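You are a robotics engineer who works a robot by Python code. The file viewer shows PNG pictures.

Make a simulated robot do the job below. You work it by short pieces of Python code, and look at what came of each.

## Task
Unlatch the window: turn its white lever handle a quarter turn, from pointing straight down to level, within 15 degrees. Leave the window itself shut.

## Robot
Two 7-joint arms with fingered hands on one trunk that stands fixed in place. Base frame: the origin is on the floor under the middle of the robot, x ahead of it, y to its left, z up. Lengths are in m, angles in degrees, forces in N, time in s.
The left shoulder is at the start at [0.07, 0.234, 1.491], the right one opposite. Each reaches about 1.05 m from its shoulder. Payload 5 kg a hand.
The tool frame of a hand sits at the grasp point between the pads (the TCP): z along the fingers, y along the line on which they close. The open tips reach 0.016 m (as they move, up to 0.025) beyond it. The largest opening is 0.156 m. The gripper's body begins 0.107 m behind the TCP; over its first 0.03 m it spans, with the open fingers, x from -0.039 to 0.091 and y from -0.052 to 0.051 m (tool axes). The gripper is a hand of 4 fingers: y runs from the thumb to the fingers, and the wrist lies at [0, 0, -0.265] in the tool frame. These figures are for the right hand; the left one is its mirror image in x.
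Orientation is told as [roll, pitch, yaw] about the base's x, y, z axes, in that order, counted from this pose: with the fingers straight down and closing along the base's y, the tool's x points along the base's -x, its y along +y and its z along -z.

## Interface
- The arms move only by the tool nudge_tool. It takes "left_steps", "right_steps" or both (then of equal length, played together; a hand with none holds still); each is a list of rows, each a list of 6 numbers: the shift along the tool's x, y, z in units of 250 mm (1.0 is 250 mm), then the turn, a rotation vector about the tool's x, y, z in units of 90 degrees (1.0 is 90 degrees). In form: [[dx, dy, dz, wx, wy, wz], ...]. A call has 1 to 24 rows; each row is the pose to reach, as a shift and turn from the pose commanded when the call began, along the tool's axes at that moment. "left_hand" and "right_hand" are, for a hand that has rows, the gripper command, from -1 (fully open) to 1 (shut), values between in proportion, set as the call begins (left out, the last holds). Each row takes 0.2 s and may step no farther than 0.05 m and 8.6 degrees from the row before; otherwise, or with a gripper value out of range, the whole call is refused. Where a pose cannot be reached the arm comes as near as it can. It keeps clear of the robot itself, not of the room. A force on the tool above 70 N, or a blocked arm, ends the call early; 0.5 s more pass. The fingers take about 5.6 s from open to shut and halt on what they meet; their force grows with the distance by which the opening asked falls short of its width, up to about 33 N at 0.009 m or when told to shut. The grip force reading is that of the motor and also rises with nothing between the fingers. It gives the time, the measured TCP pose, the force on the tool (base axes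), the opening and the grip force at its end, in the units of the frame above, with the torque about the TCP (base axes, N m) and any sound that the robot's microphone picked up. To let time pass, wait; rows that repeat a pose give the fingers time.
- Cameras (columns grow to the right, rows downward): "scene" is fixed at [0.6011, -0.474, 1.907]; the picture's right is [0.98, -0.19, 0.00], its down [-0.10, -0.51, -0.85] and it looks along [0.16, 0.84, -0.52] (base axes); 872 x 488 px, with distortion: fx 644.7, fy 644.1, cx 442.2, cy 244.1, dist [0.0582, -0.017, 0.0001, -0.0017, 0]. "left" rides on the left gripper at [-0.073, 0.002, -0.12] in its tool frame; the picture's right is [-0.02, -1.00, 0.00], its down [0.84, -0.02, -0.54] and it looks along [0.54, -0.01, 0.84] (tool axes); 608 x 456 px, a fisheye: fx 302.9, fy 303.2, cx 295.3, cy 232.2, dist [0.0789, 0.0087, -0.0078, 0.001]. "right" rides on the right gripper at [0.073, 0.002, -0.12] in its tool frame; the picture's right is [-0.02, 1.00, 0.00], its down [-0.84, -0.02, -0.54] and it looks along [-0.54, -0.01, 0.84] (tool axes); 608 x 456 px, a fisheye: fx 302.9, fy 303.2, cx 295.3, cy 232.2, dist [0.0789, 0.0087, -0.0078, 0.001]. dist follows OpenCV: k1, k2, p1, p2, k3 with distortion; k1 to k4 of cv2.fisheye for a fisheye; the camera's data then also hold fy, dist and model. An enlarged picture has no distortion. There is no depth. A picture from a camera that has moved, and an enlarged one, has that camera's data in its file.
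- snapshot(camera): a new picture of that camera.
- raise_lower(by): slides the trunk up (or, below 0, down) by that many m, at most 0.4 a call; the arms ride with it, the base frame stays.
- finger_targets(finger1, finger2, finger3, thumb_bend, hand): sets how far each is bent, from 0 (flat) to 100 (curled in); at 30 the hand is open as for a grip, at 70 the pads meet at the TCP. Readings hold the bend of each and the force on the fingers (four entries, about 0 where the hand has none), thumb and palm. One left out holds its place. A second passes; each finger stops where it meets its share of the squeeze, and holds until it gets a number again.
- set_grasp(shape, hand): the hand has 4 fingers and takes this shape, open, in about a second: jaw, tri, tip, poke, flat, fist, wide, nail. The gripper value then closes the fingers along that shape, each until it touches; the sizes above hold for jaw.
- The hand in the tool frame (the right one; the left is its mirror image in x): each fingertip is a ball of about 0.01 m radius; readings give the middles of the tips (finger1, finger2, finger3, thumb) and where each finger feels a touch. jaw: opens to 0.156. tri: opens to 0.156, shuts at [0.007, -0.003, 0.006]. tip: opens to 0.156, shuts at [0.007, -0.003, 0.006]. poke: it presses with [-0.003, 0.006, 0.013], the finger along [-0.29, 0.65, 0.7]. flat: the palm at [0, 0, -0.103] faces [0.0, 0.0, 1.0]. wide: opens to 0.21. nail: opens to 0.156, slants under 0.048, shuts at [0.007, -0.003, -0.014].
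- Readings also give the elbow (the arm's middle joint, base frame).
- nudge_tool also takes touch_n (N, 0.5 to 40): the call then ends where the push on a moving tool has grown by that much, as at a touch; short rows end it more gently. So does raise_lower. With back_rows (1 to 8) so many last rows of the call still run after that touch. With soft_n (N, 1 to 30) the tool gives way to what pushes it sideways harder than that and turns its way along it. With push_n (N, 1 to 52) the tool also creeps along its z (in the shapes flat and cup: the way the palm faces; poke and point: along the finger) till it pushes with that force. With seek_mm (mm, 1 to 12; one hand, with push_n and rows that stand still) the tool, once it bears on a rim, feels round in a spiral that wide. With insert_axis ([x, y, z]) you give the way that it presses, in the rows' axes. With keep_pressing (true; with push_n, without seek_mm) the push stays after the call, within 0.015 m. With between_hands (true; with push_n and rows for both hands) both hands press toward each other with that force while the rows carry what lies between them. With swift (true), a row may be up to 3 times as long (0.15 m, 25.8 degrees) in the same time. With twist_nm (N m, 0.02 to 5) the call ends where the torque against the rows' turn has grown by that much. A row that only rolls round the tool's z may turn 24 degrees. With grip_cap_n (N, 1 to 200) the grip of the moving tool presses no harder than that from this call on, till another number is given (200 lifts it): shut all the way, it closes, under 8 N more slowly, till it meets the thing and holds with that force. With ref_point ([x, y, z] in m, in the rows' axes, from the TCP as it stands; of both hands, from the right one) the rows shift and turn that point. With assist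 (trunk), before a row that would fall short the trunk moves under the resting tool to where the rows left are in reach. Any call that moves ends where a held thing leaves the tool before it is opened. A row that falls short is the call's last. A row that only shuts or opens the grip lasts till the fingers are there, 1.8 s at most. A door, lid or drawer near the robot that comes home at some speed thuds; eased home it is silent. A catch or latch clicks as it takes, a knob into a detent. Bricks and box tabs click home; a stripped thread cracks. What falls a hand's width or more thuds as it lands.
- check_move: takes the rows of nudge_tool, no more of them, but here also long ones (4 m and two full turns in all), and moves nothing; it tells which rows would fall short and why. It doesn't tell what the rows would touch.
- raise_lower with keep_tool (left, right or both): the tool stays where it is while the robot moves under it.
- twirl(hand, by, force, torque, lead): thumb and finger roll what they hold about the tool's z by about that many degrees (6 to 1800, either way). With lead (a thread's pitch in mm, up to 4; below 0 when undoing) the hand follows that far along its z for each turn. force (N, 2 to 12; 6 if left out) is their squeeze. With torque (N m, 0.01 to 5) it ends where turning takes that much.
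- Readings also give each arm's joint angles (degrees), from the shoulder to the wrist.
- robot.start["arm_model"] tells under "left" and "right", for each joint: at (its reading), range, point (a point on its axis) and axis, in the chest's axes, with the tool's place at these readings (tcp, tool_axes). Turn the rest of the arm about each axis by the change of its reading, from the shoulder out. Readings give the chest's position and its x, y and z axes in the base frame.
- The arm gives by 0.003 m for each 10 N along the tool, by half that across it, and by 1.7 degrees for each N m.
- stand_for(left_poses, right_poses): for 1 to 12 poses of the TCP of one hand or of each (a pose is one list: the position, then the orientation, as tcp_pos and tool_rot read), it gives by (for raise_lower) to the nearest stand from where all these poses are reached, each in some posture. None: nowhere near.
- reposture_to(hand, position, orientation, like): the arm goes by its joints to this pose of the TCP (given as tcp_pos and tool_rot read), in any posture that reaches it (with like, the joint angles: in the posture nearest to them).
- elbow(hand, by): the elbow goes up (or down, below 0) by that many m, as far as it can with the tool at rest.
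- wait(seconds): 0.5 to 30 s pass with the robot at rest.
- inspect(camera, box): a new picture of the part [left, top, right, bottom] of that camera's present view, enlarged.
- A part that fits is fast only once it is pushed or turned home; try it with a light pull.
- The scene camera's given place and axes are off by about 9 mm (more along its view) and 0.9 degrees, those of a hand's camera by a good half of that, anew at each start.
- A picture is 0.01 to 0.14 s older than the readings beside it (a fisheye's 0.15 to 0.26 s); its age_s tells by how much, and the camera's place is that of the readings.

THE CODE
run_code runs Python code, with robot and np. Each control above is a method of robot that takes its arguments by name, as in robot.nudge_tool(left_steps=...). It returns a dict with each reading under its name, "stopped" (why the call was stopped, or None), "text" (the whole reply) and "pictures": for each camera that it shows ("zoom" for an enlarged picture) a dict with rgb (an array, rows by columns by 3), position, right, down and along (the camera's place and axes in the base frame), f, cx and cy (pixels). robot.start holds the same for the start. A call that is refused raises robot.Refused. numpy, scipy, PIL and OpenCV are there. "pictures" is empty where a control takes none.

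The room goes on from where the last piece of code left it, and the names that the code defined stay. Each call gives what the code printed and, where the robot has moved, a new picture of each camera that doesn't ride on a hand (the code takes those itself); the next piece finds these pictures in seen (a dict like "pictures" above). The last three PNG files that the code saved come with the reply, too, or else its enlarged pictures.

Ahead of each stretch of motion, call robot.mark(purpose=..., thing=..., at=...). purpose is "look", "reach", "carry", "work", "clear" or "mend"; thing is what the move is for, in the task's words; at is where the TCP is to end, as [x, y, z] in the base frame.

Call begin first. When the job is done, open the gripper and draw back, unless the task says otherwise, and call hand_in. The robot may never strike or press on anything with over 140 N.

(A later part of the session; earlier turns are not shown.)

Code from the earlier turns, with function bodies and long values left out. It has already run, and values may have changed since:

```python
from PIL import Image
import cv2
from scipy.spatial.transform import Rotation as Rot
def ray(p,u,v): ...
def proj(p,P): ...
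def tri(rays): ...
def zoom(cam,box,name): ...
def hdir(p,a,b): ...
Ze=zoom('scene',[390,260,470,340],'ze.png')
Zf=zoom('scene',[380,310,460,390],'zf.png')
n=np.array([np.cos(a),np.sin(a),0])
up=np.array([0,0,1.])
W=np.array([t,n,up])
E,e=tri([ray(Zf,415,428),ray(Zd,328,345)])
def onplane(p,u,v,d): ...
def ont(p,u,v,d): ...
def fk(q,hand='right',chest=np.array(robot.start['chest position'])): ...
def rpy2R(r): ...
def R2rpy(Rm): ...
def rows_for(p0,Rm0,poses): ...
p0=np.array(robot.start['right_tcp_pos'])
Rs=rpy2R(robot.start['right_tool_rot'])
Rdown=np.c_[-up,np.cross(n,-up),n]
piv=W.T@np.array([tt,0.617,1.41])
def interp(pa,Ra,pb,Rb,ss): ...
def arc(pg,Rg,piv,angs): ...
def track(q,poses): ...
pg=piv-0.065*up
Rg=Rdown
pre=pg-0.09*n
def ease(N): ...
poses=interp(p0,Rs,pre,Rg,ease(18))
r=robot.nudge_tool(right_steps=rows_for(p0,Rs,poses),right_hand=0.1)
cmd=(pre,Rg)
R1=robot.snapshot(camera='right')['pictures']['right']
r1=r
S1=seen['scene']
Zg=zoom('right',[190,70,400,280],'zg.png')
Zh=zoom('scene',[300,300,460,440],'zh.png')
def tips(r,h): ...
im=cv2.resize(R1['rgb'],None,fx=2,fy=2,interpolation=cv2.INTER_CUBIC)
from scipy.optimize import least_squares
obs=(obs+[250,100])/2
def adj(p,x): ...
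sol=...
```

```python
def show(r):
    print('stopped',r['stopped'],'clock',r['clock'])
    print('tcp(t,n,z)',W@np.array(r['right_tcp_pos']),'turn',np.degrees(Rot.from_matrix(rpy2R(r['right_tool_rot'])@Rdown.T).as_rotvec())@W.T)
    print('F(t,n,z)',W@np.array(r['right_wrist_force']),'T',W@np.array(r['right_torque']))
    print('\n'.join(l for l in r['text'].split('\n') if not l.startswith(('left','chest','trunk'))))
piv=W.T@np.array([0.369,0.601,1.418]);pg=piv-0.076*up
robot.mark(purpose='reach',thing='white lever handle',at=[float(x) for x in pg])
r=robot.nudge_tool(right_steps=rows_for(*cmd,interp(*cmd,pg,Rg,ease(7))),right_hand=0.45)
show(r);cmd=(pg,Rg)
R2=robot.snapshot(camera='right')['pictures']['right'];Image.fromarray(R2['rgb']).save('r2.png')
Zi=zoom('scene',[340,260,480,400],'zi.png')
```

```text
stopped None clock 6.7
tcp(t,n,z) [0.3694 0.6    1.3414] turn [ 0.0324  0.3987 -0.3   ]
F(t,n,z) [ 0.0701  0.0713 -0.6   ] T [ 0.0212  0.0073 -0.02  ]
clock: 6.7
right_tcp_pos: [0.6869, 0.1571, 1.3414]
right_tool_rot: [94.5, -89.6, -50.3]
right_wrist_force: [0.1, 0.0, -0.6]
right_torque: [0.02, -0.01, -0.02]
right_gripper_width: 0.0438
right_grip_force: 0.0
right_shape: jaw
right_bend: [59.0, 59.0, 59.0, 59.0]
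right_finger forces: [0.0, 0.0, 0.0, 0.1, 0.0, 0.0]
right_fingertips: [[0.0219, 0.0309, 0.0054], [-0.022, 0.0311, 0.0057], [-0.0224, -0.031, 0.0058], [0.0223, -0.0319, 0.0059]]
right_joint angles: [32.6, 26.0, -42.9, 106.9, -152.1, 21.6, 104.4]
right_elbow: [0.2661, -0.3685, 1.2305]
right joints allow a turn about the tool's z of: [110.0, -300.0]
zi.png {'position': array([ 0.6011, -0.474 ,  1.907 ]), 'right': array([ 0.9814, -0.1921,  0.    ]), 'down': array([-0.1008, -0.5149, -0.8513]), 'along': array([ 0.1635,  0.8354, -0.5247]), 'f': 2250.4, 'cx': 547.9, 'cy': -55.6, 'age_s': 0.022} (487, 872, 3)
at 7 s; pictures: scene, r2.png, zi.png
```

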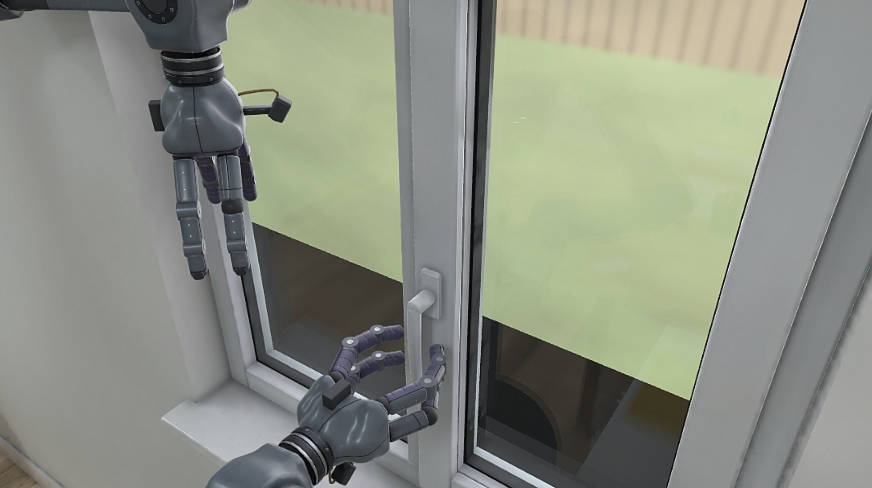

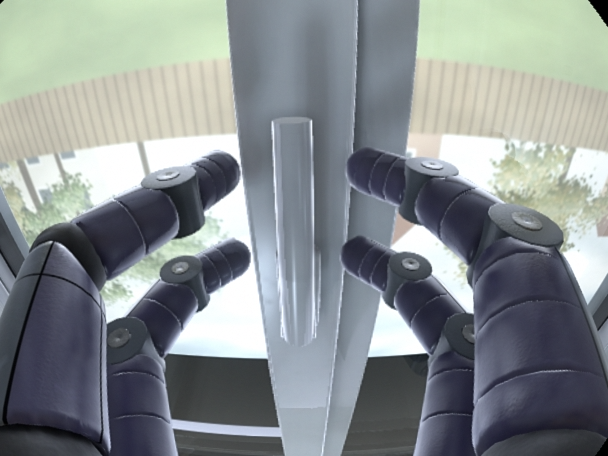

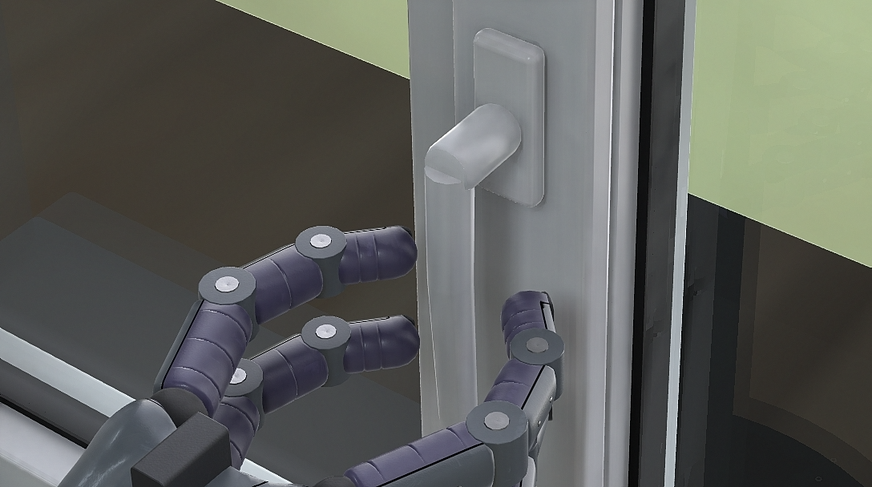

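```python
for nm,(C1,C2) in (('raw',(Zg,R2)),('adj',(adj(Zg,sol.x),adj(R2,sol.x)))):
    P,e=tri([ray(Zf,415,428),ray(C1,274.5,81.5),ray(C2,292,120)]);print(nm,'end',W@P,np.round(e,4))
    P,e=tri([ray(Ze,316,316),ray(C1,291,549),ray(C2,298,345)]);print(nm,'top',W@P,np.round(e,4))
r=robot.nudge_tool(right_steps=[[0]*6],right_hand=1.0,grip_cap_n=28)
show(r)
R3=robot.snapshot(camera='right')['pictures']['right'];Image.fromarray(R3['rgb']).save('r3.png')
Zi=zoom('scene',[340,260,480,400],'zi.png')
```

```text
raw end [0.3685 0.6077 1.2947] [0.0013 0.0009 0.0005]
raw top [0.3701 0.5935 1.4212] [0.001  0.0007 0.0013]
adj end [0.3685 0.6053 1.2986] [0.0007 0.0006 0.0002]
adj top [0.3692 0.5949 1.4203] [0.001  0.0008 0.0005]
stopped None clock 9.3
tcp(t,n,z) [0.3694 0.6005 1.3413] turn [-0.1002  0.1731 -0.3   ]
F(t,n,z) [-0.0824  1.3428  0.1   ] T [-0.0352 -0.0215  0.01  ]
clock: 9.3
right_tcp_pos: [0.6872, 0.1574, 1.3413]
right_tool_rot: [59.8, -89.8, -15.6]
right_wrist_force: [0.9, 1.0, 0.1]
right_mean force: [0.3, 0.53, 0.04]
right_torque: [-0.04, 0.01, 0.01]
right_gripper_width: 0.0133
right_grip_force: 27.9
right_shape: jaw
right_bend: [68.0, 68.0, 68.0, 67.0]
right_finger forces: [24.3, 24.0, 23.6, 0.0, 24.7, 0.0]
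right_fingertips: [[0.0231, 0.0147, 0.005], [-0.0221, 0.015, 0.0047], [-0.022, -0.0146, 0.0053], [0.0218, -0.015, 0.0049]]
right_touch: [[0.0221, 0.0092, 0.0049], [-0.0228, 0.0095, 0.0051], [-0.0217, -0.0083, 0.0043], [0.0215, -0.0082, 0.0049]]
right_joint angles: [32.7, 26.0, -42.9, 106.9, -152.1, 21.8, 104.4]
right_elbow: [0.2681, -0.3675, 1.2283]
right joints allow a turn about the tool's z of: [110.0, -300.0]
zi.png {'position': array([ 0.6011, -0.474 ,  1.907 ]), 'right': array([ 0.9814, -0.1921,  0.    ]), 'down': array([-0.1008, -0.5149, -0.8513]), 'along': array([ 0.1635,  0.8354, -0.5247]), 'f': 2250.4, 'cx': 547.9, 'cy': -55.6, 'age_s': 0.05} (487, 872, 3)
at 9 s; pictures: scene, r3.png, zi.png
```

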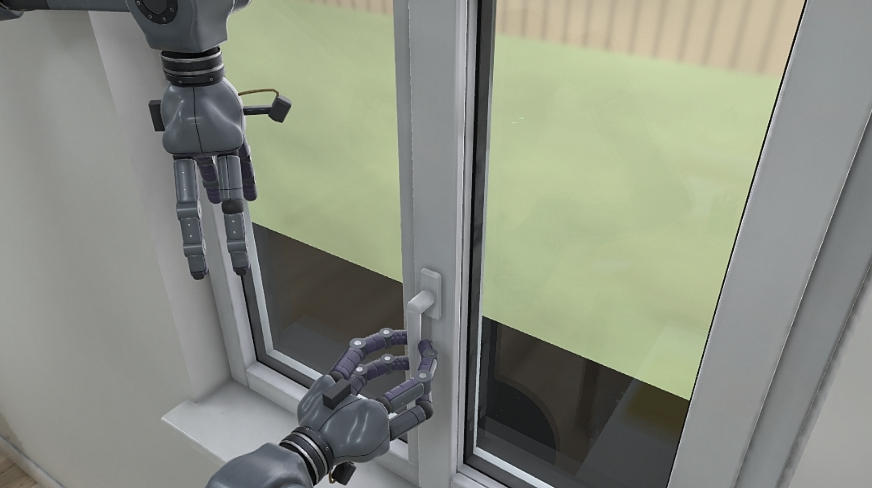

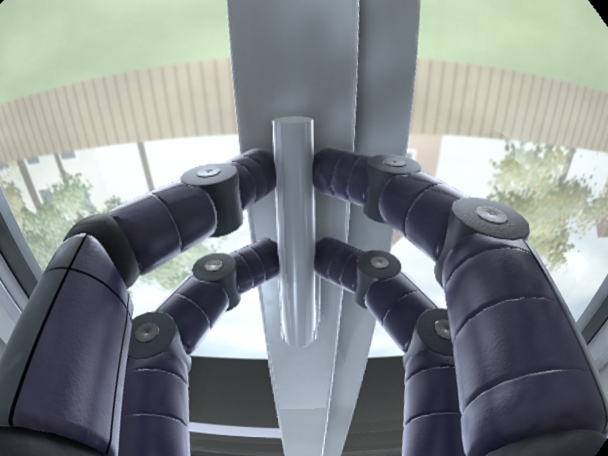

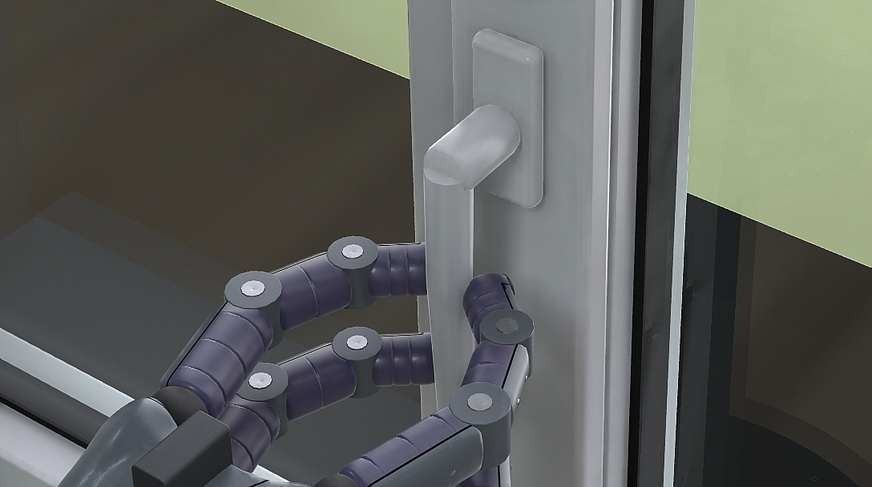

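```python
angs=np.arange(5,91,5)
poses=[(p+n*0.0015*min(1,an/20),Rm) for an,(p,Rm) in zip(angs,arc(pg,Rg,piv,angs))]
rows=rows_for(*cmd,poses)
c=robot.check_move(right_steps=rows);print(c['text'])
if 'every row is in reach' in c['text']:
    robot.mark(purpose='work',thing='white lever handle',at=[float(x) for x in poses[-1][0]])
    r=robot.nudge_tool(right_steps=rows,touch_n=25)
    show(r)
    R4=robot.snapshot(camera='right')['pictures']['right'];Image.fromarray(R4['rgb']).save('r4.png')
    Zj=zoom('scene',[380,250,540,400],'zj.png')
```

```text
every row is in reach
right fingertips at the last pose, as now bent (base frame): [[0.76, 0.092, 1.403], [0.73, 0.123, 1.403], [0.73, 0.123, 1.432], [0.76, 0.092, 1.432]]
stopped None clock 14.6
tcp(t,n,z) [0.4423 0.6019 1.4035] turn [ -0.9949 -87.6959   1.0357]
F(t,n,z) [ -7.425    0.0059 -21.5   ] T [-0.1733  1.2218  0.06  ]
clock: 14.6
right_tcp_pos: [0.7393, 0.1064, 1.4035]
right_tool_rot: [-88.7, -2.3, 134.5]
right_wrist_force: [-5.2, 5.3, -21.5]
right_torque: [0.75, 0.98, 0.06]
right_gripper_width: 0.0121
right_grip_force: 27.7
right_shape: jaw
right_bend: [62.0, 68.0, 68.0, 69.0]
right_finger forces: [36.4, 27.8, 28.3, 0.1, 13.8, 0.0]
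right_fingertips: [[0.0221, 0.0243, 0.006], [-0.0221, 0.015, 0.0047], [-0.022, -0.015, 0.0042], [0.0232, -0.0057, 0.0021]]
right_touch: [[0.0229, 0.0196, 0.0064], [-0.0212, 0.0086, 0.0036], [-0.0226, -0.0091, 0.0033], [0.021, 0.001, 0.0027]]
right_joint angles: [60.1, 40.5, -60.5, 103.6, -145.8, 17.7, 37.0]
right_elbow: [0.3273, -0.4408, 1.3614]
right joints allow a turn about the tool's z of: [200.0, -230.0]
zj.png {'position': array([ 0.6011, -0.474 ,  1.907 ]), 'right': array([ 0.9814, -0.1921,  0.    ]), 'down': array([-0.1008, -0.5149, -0.8513]), 'along': array([ 0.1635,  0.8354, -0.5247]), 'f': 2099.5, 'cx': 377.9, 'cy': -19.2, 'age_s': 0.031} (487, 872, 3)
at 15 s; pictures: scene, r4.png, zj.png
```

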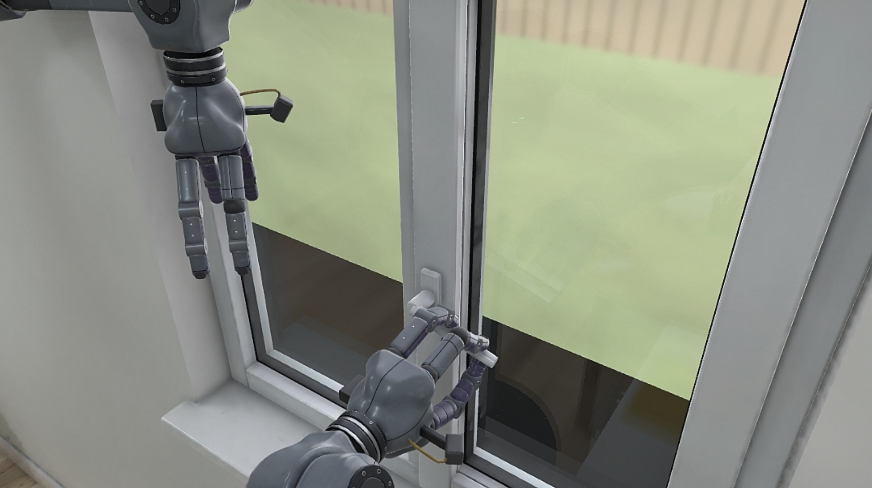

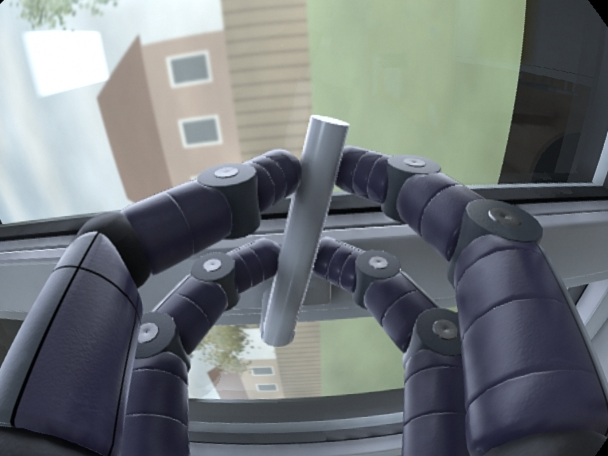

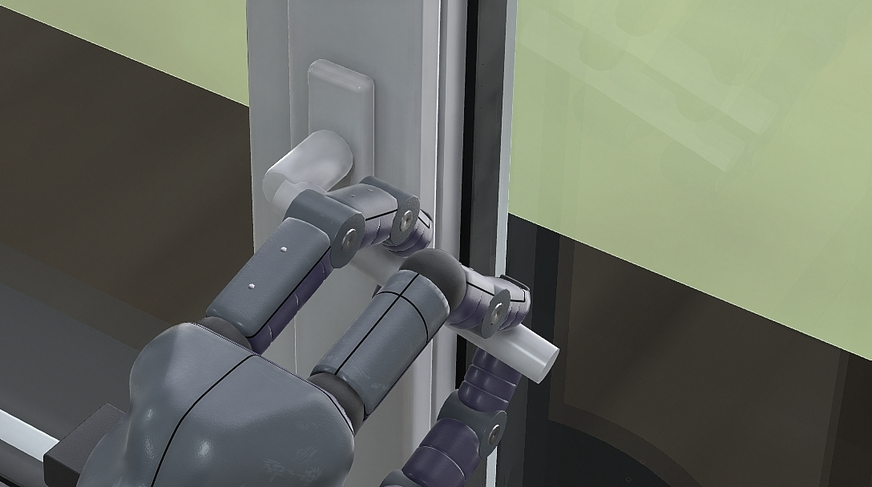

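```python
C=adj(R4,sol.x)
P,e=tri([ray(Zj,548,365),ray(C,330,121)]);print(W@P,e)
d=W@(P-piv);print('angle',np.degrees(np.arctan2(d[0],-d[2])),np.hypot(d[0],d[2]))
A=W@onplane(C,277,346,.595);B=W@onplane(C,330,121,.605);print(A,B,np.degrees(np.arctan2((B-A)[0],-(B-A)[2])))
print(r['chest position'],r['chest axes'],r['left_tcp_pos'])
Ze2=zoom('scene',[390,260,470,340],'ze2.png')
```

```text
[0.4828 0.6093 1.3852] [np.float64(0.0004376129537847599), np.float64(0.0004376129537845883)]
angle 73.94097980029942 0.11840052108398033
[0.3653 0.595  1.4171] [0.4833 0.605  1.3859] 75.19705579003916
[0.0033, 0.002, 1.4911] [[1.0, -0.0002, -0.0016], [0.0002, 1.0, -0.0012], [0.0016, 0.0012, 1.0]] [0.477, 0.2477, 1.5116]
ze2.png {'position': array([ 0.6011, -0.474 ,  1.907 ]), 'right': array([ 0.9814, -0.1921,  0.    ]), 'down': array([-0.1008, -0.5149, -0.8513]), 'along': array([ 0.1635,  0.8354, -0.5247]), 'f': 3929.2, 'cx': 510.3, 'cy': -97.0, 'age_s': 0.031} (487, 872, 3)
at 15 s; pictures: ze2.png
```

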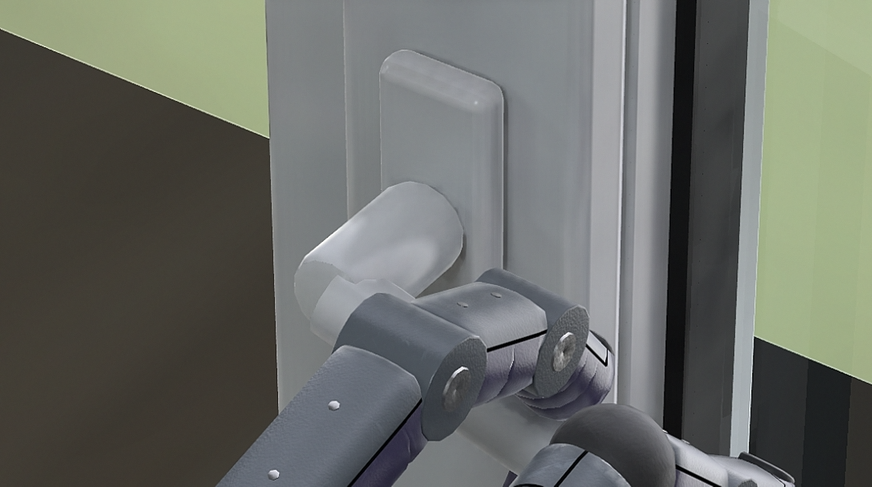

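```python
cmd=poses[-1]
angs=[93,96,99,102,105]
poses=[(p+n*0.0015,Rm) for (p,Rm) in arc(pg,Rg,piv,angs)]
robot.mark(purpose='work',thing='white lever handle',at=[float(x) for x in poses[-1][0]])
r=robot.nudge_tool(right_steps=rows_for(*cmd,poses),touch_n=10)
show(r)
R5=robot.snapshot(camera='right')['pictures']['right'];Image.fromarray(R5['rgb']).save('r5.png')
Zk=zoom('scene',[380,250,540,400],'zk.png')
```

```text
stopped None clock 16.1
tcp(t,n,z) [0.443  0.6033 1.4231] turn [  -1.5176 -102.2904    0.9348]
F(t,n,z) [ -4.3015  -1.3811 -25.2   ] T [-0.1722  1.0946  0.02  ]
clock: 16.1
right_tcp_pos: [0.7408, 0.1069, 1.4231]
right_tool_rot: [-88.5, 12.3, 134.3]
right_wrist_force: [-4.0, 2.1, -25.2]
right_torque: [0.66, 0.89, 0.02]
right_gripper_width: 0.0121
right_grip_force: 28.2
right_shape: jaw
right_bend: [62.0, 68.0, 68.0, 69.0]
right_finger forces: [35.9, 29.3, 27.2, 0.0, 14.2, 0.0]
right_fingertips: [[0.0221, 0.0243, 0.006], [-0.0221, 0.015, 0.0047], [-0.0224, -0.0144, 0.0051], [0.0232, -0.0057, 0.0021]]
right_touch: [[0.0232, 0.0193, 0.0048], [-0.0206, 0.0094, 0.0039], [-0.0232, -0.0082, 0.0041], [0.0208, 0.0004, 0.0028]]
right_joint angles: [64.6, 41.2, -62.7, 104.4, -146.7, 19.5, 26.6]
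right_elbow: [0.3324, -0.4417, 1.3806]
right joints allow a turn about the tool's z of: [200.0, -220.0]
zk.png {'position': array([ 0.6011, -0.474 ,  1.907 ]), 'right': array([ 0.9814, -0.1921,  0.    ]), 'down': array([-0.1008, -0.5149, -0.8513]), 'along': array([ 0.1635,  0.8354, -0.5247]), 'f': 2099.5, 'cx': 377.9, 'cy': -19.2, 'age_s': 0.028} (487, 872, 3)
at 16 s; pictures: scene, r5.png, zk.png
```

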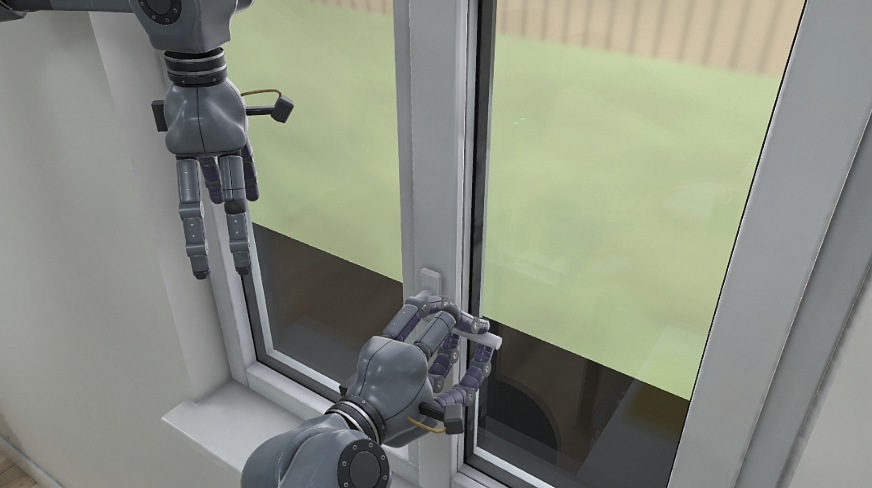

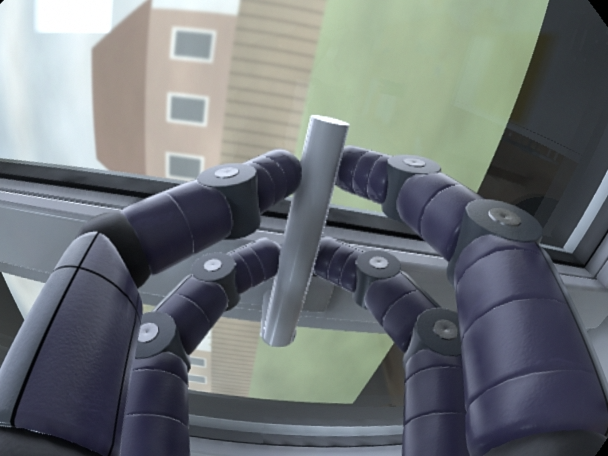

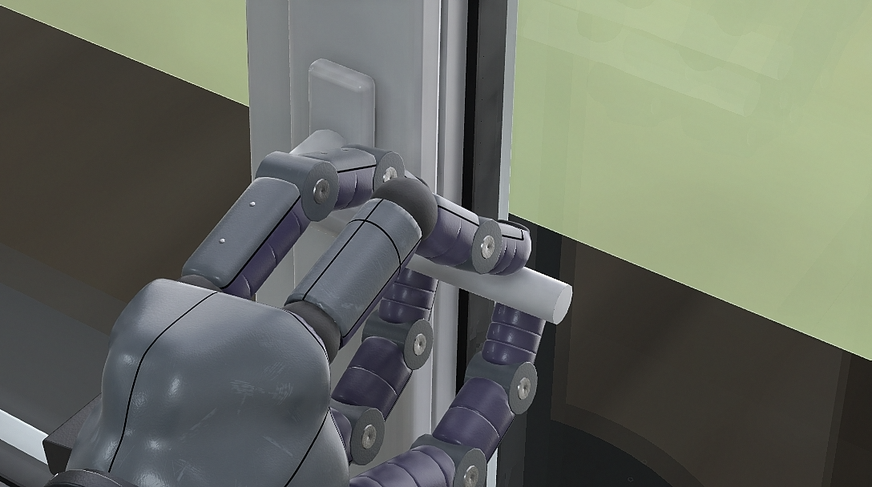

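```python
C=adj(R5,sol.x)
P,e=tri([ray(Zk,563,304),ray(C,330,121)]);d=W@(P-piv);ang=np.degrees(np.arctan2(d[0],-d[2]));print(W@P,e,'angle',ang)
cmd=poses[-1]
if abs(ang-90)<4:
    poses=[(p+n*0.0015,Rm) for (p,Rm) in arc(pg,Rg,piv,[102,98,94,91,90])]
    back=poses[-1][0]-0.13*n
    robot.mark(purpose='clear',thing='white lever handle',at=[float(x) for x in back])
    r=robot.nudge_tool(right_steps=rows_for(*cmd,poses),right_hand=0.3);cmd=poses[-1]
    show(r)
    R6=robot.snapshot(camera='right')['pictures']['right'];Image.fromarray(R6['rgb']).save('r6.png')
    Zl=zoom('scene',[380,250,540,400],'zl.png')
```

```text
[0.4875 0.6091 1.4167] [np.float64(0.0004929875719085145), np.float64(0.0004929875719086278)] angle 89.36362688256008
stopped None clock 17.5
tcp(t,n,z) [0.446  0.6001 1.418 ] turn [  0.1573 -90.0999  -0.157 ]
F(t,n,z) [0.423  0.1451 0.1   ] T [ 0.0074 -0.0353 -0.03  ]
clock: 17.5
right_tcp_pos: [0.7406, 0.1025, 1.418]
right_tool_rot: [-90.2, 0.1, 134.5]
right_wrist_force: [0.4, -0.2, 0.1]
right_torque: [-0.02, -0.03, -0.03]
right_gripper_width: 0.0548
right_grip_force: 0.0
right_shape: jaw
right_bend: [56.0, 56.0, 56.0, 56.0]
right_finger forces: [0.0, 0.0, 0.1, 0.0, 0.1, 0.1]
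right_fingertips: [[0.0211, 0.0375, 0.0056], [-0.022, 0.0364, 0.0074], [-0.022, -0.0375, 0.0062], [0.0219, -0.0362, 0.0058]]
right_joint angles: [58.6, 39.9, -57.9, 103.4, -144.6, 17.5, 32.0]
right_elbow: [0.3247, -0.4372, 1.358]
right joints allow a turn about the tool's z of: [190.0, -230.0]
zl.png {'position': array([ 0.6011, -0.474 ,  1.907 ]), 'right': array([ 0.9814, -0.1921,  0.    ]), 'down': array([-0.1008, -0.5149, -0.8513]), 'along': array([ 0.1635,  0.8354, -0.5247]), 'f': 2099.5, 'cx': 377.9, 'cy': -19.2, 'age_s': 0.048} (487, 872, 3)
at 17 s; pictures: scene, r6.png, zl.png
```

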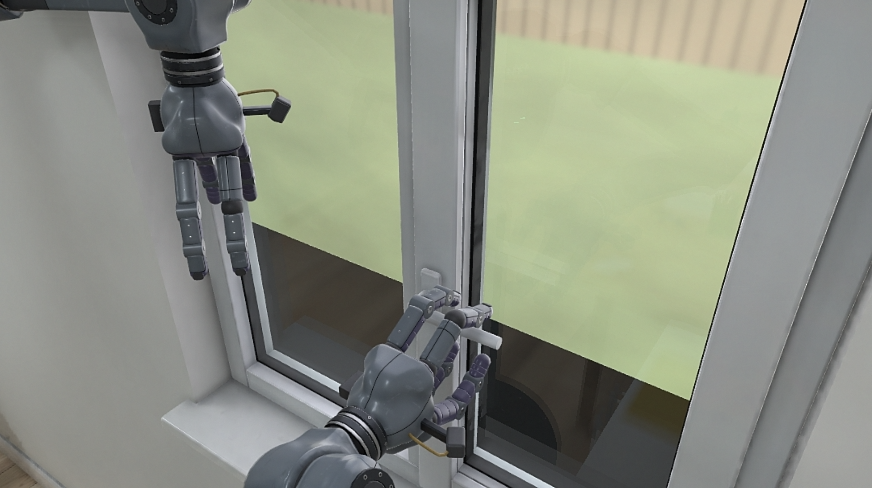

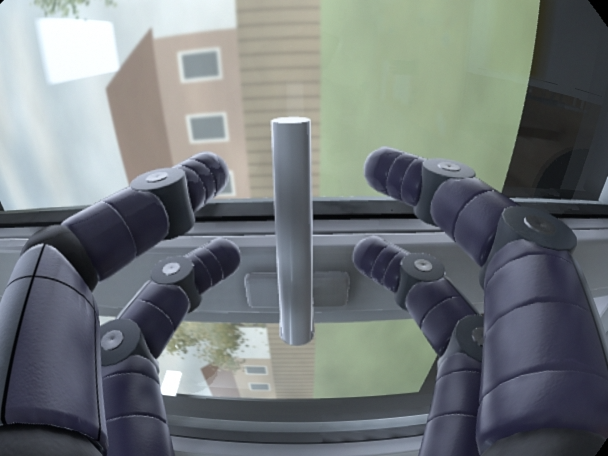

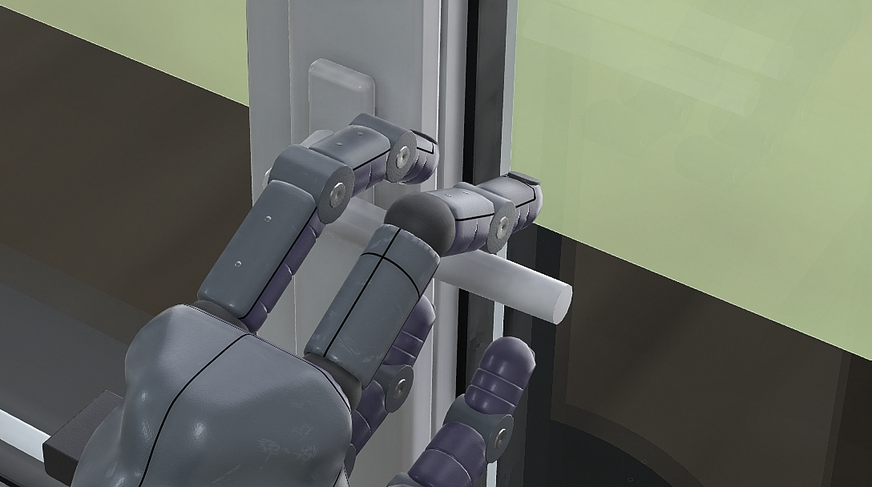

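```python
rows=rows_for(*cmd,interp(*cmd,back,cmd[1],ease(8)))
c=robot.check_move(right_steps=rows);print(c['text'])
if 'every row is in reach' in c['text']:
    robot.mark(purpose='clear',thing='white lever handle',at=[float(x) for x in back])
    r=robot.nudge_tool(right_steps=rows,right_hand=-1.0);cmd=(back,cmd[1])
    show(r)
R7=robot.snapshot(camera='right')['pictures']['right'];Image.fromarray(R7['rgb']).save('r7.png')
Zm=zoom('scene',[380,250,540,400],'zm.png')
Ze3=zoom('scene',[390,260,470,340],'ze3.png')
```

```text
every row is in reach
right fingertips at the last pose, as now bent (base frame): [[0.668, 0.002, 1.38], [0.638, 0.034, 1.381], [0.638, 0.033, 1.455], [0.668, 0.002, 1.454]]
stopped None clock 19.6
tcp(t,n,z) [0.4456 0.4707 1.4166] turn [  0.1573 -90.0999  -0.157 ]
F(t,n,z) [ 1.135  -0.4144 -0.6   ] T [ 0.0071 -0.007  -0.01  ]
clock: 19.6
right_tcp_pos: [0.648, 0.0121, 1.4166]
right_tool_rot: [-90.2, 0.1, 134.5]
right_wrist_force: [0.5, -1.1, -0.6]
right_torque: [0.0, -0.01, -0.01]
right_gripper_width: 0.1558
right_grip_force: 0.1
right_shape: jaw
right_bend: [30.0, 30.0, 30.0, 30.0]
right_finger forces: [0.0, 0.0, 0.1, 0.1, 0.0, 0.0]
right_fingertips: [[0.0225, 0.088, 0.006], [-0.0214, 0.0882, 0.0065], [-0.0221, -0.0872, 0.0067], [0.0225, -0.0874, 0.006]]
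right_joint angles: [47.4, 60.6, -48.8, 123.6, -143.5, 15.7, 37.2]
right_elbow: [0.2271, -0.5277, 1.374]
right joints allow a turn about the tool's z of: [210.0, -240.0]
zm.png {'position': array([ 0.6011, -0.474 ,  1.907 ]), 'right': array([ 0.9814, -0.1921,  0.    ]), 'down': array([-0.1008, -0.5149, -0.8513]), 'along': array([ 0.1635,  0.8354, -0.5247]), 'f': 2099.5, 'cx': 377.9, 'cy': -19.2, 'age_s': 0.044} (487, 872, 3)
ze3.png {'position': array([ 0.6011, -0.474 ,  1.907 ]), 'right': array([ 0.9814, -0.1921,  0.    ]), 'down': array([-0.1008, -0.5149, -0.8513]), 'along': array([ 0.1635,  0.8354, -0.5247]), 'f': 3929.2, 'cx': 510.3, 'cy': -97.0, 'age_s': 0.044} (487, 872, 3)
at 20 s; pictures: scene, r7.png, zm.png, ze3.png
```

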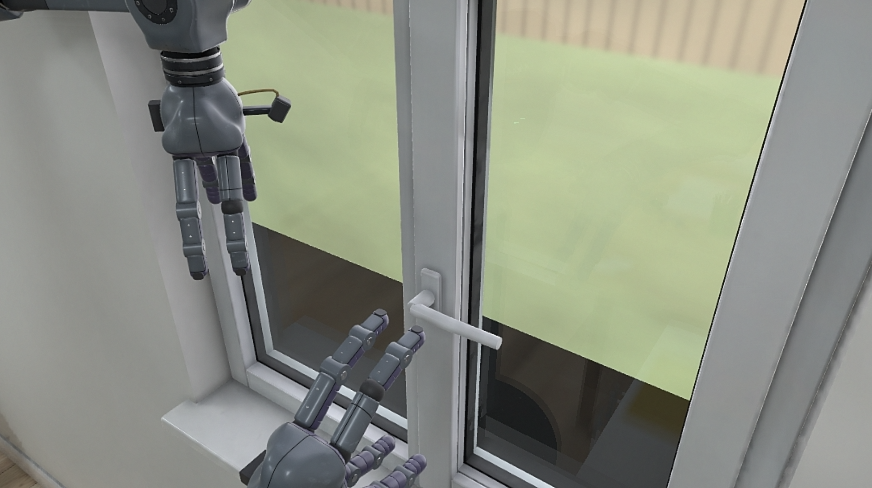

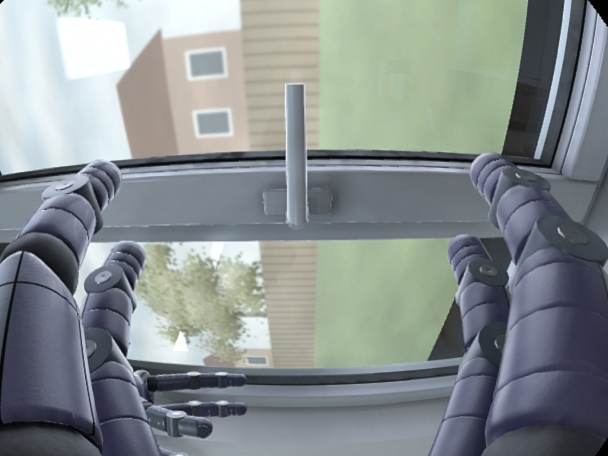

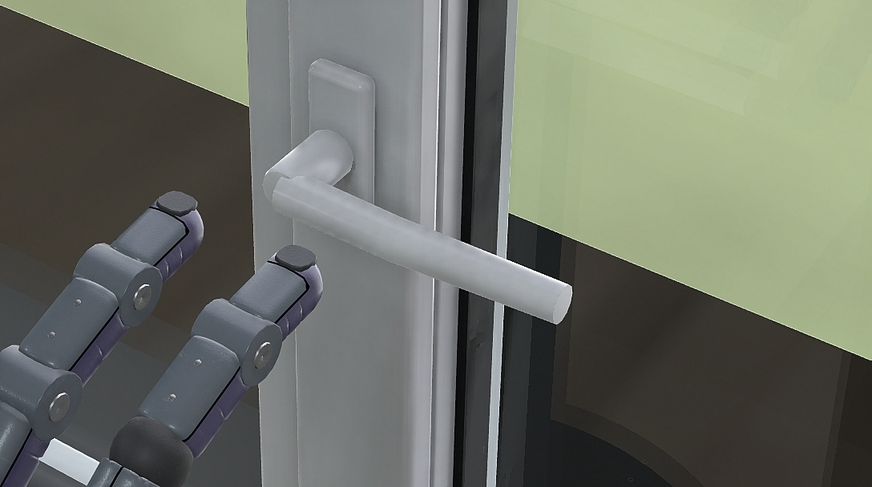

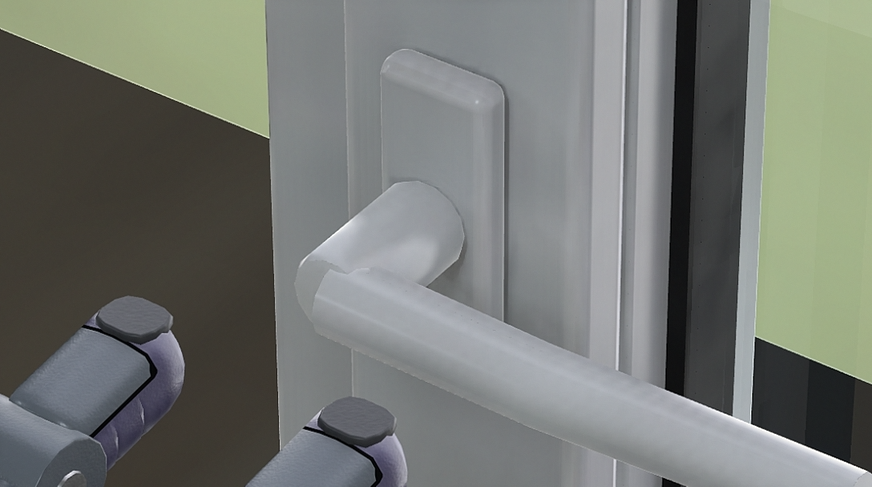

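Request:
hand_in()

```text
Handed in.
```

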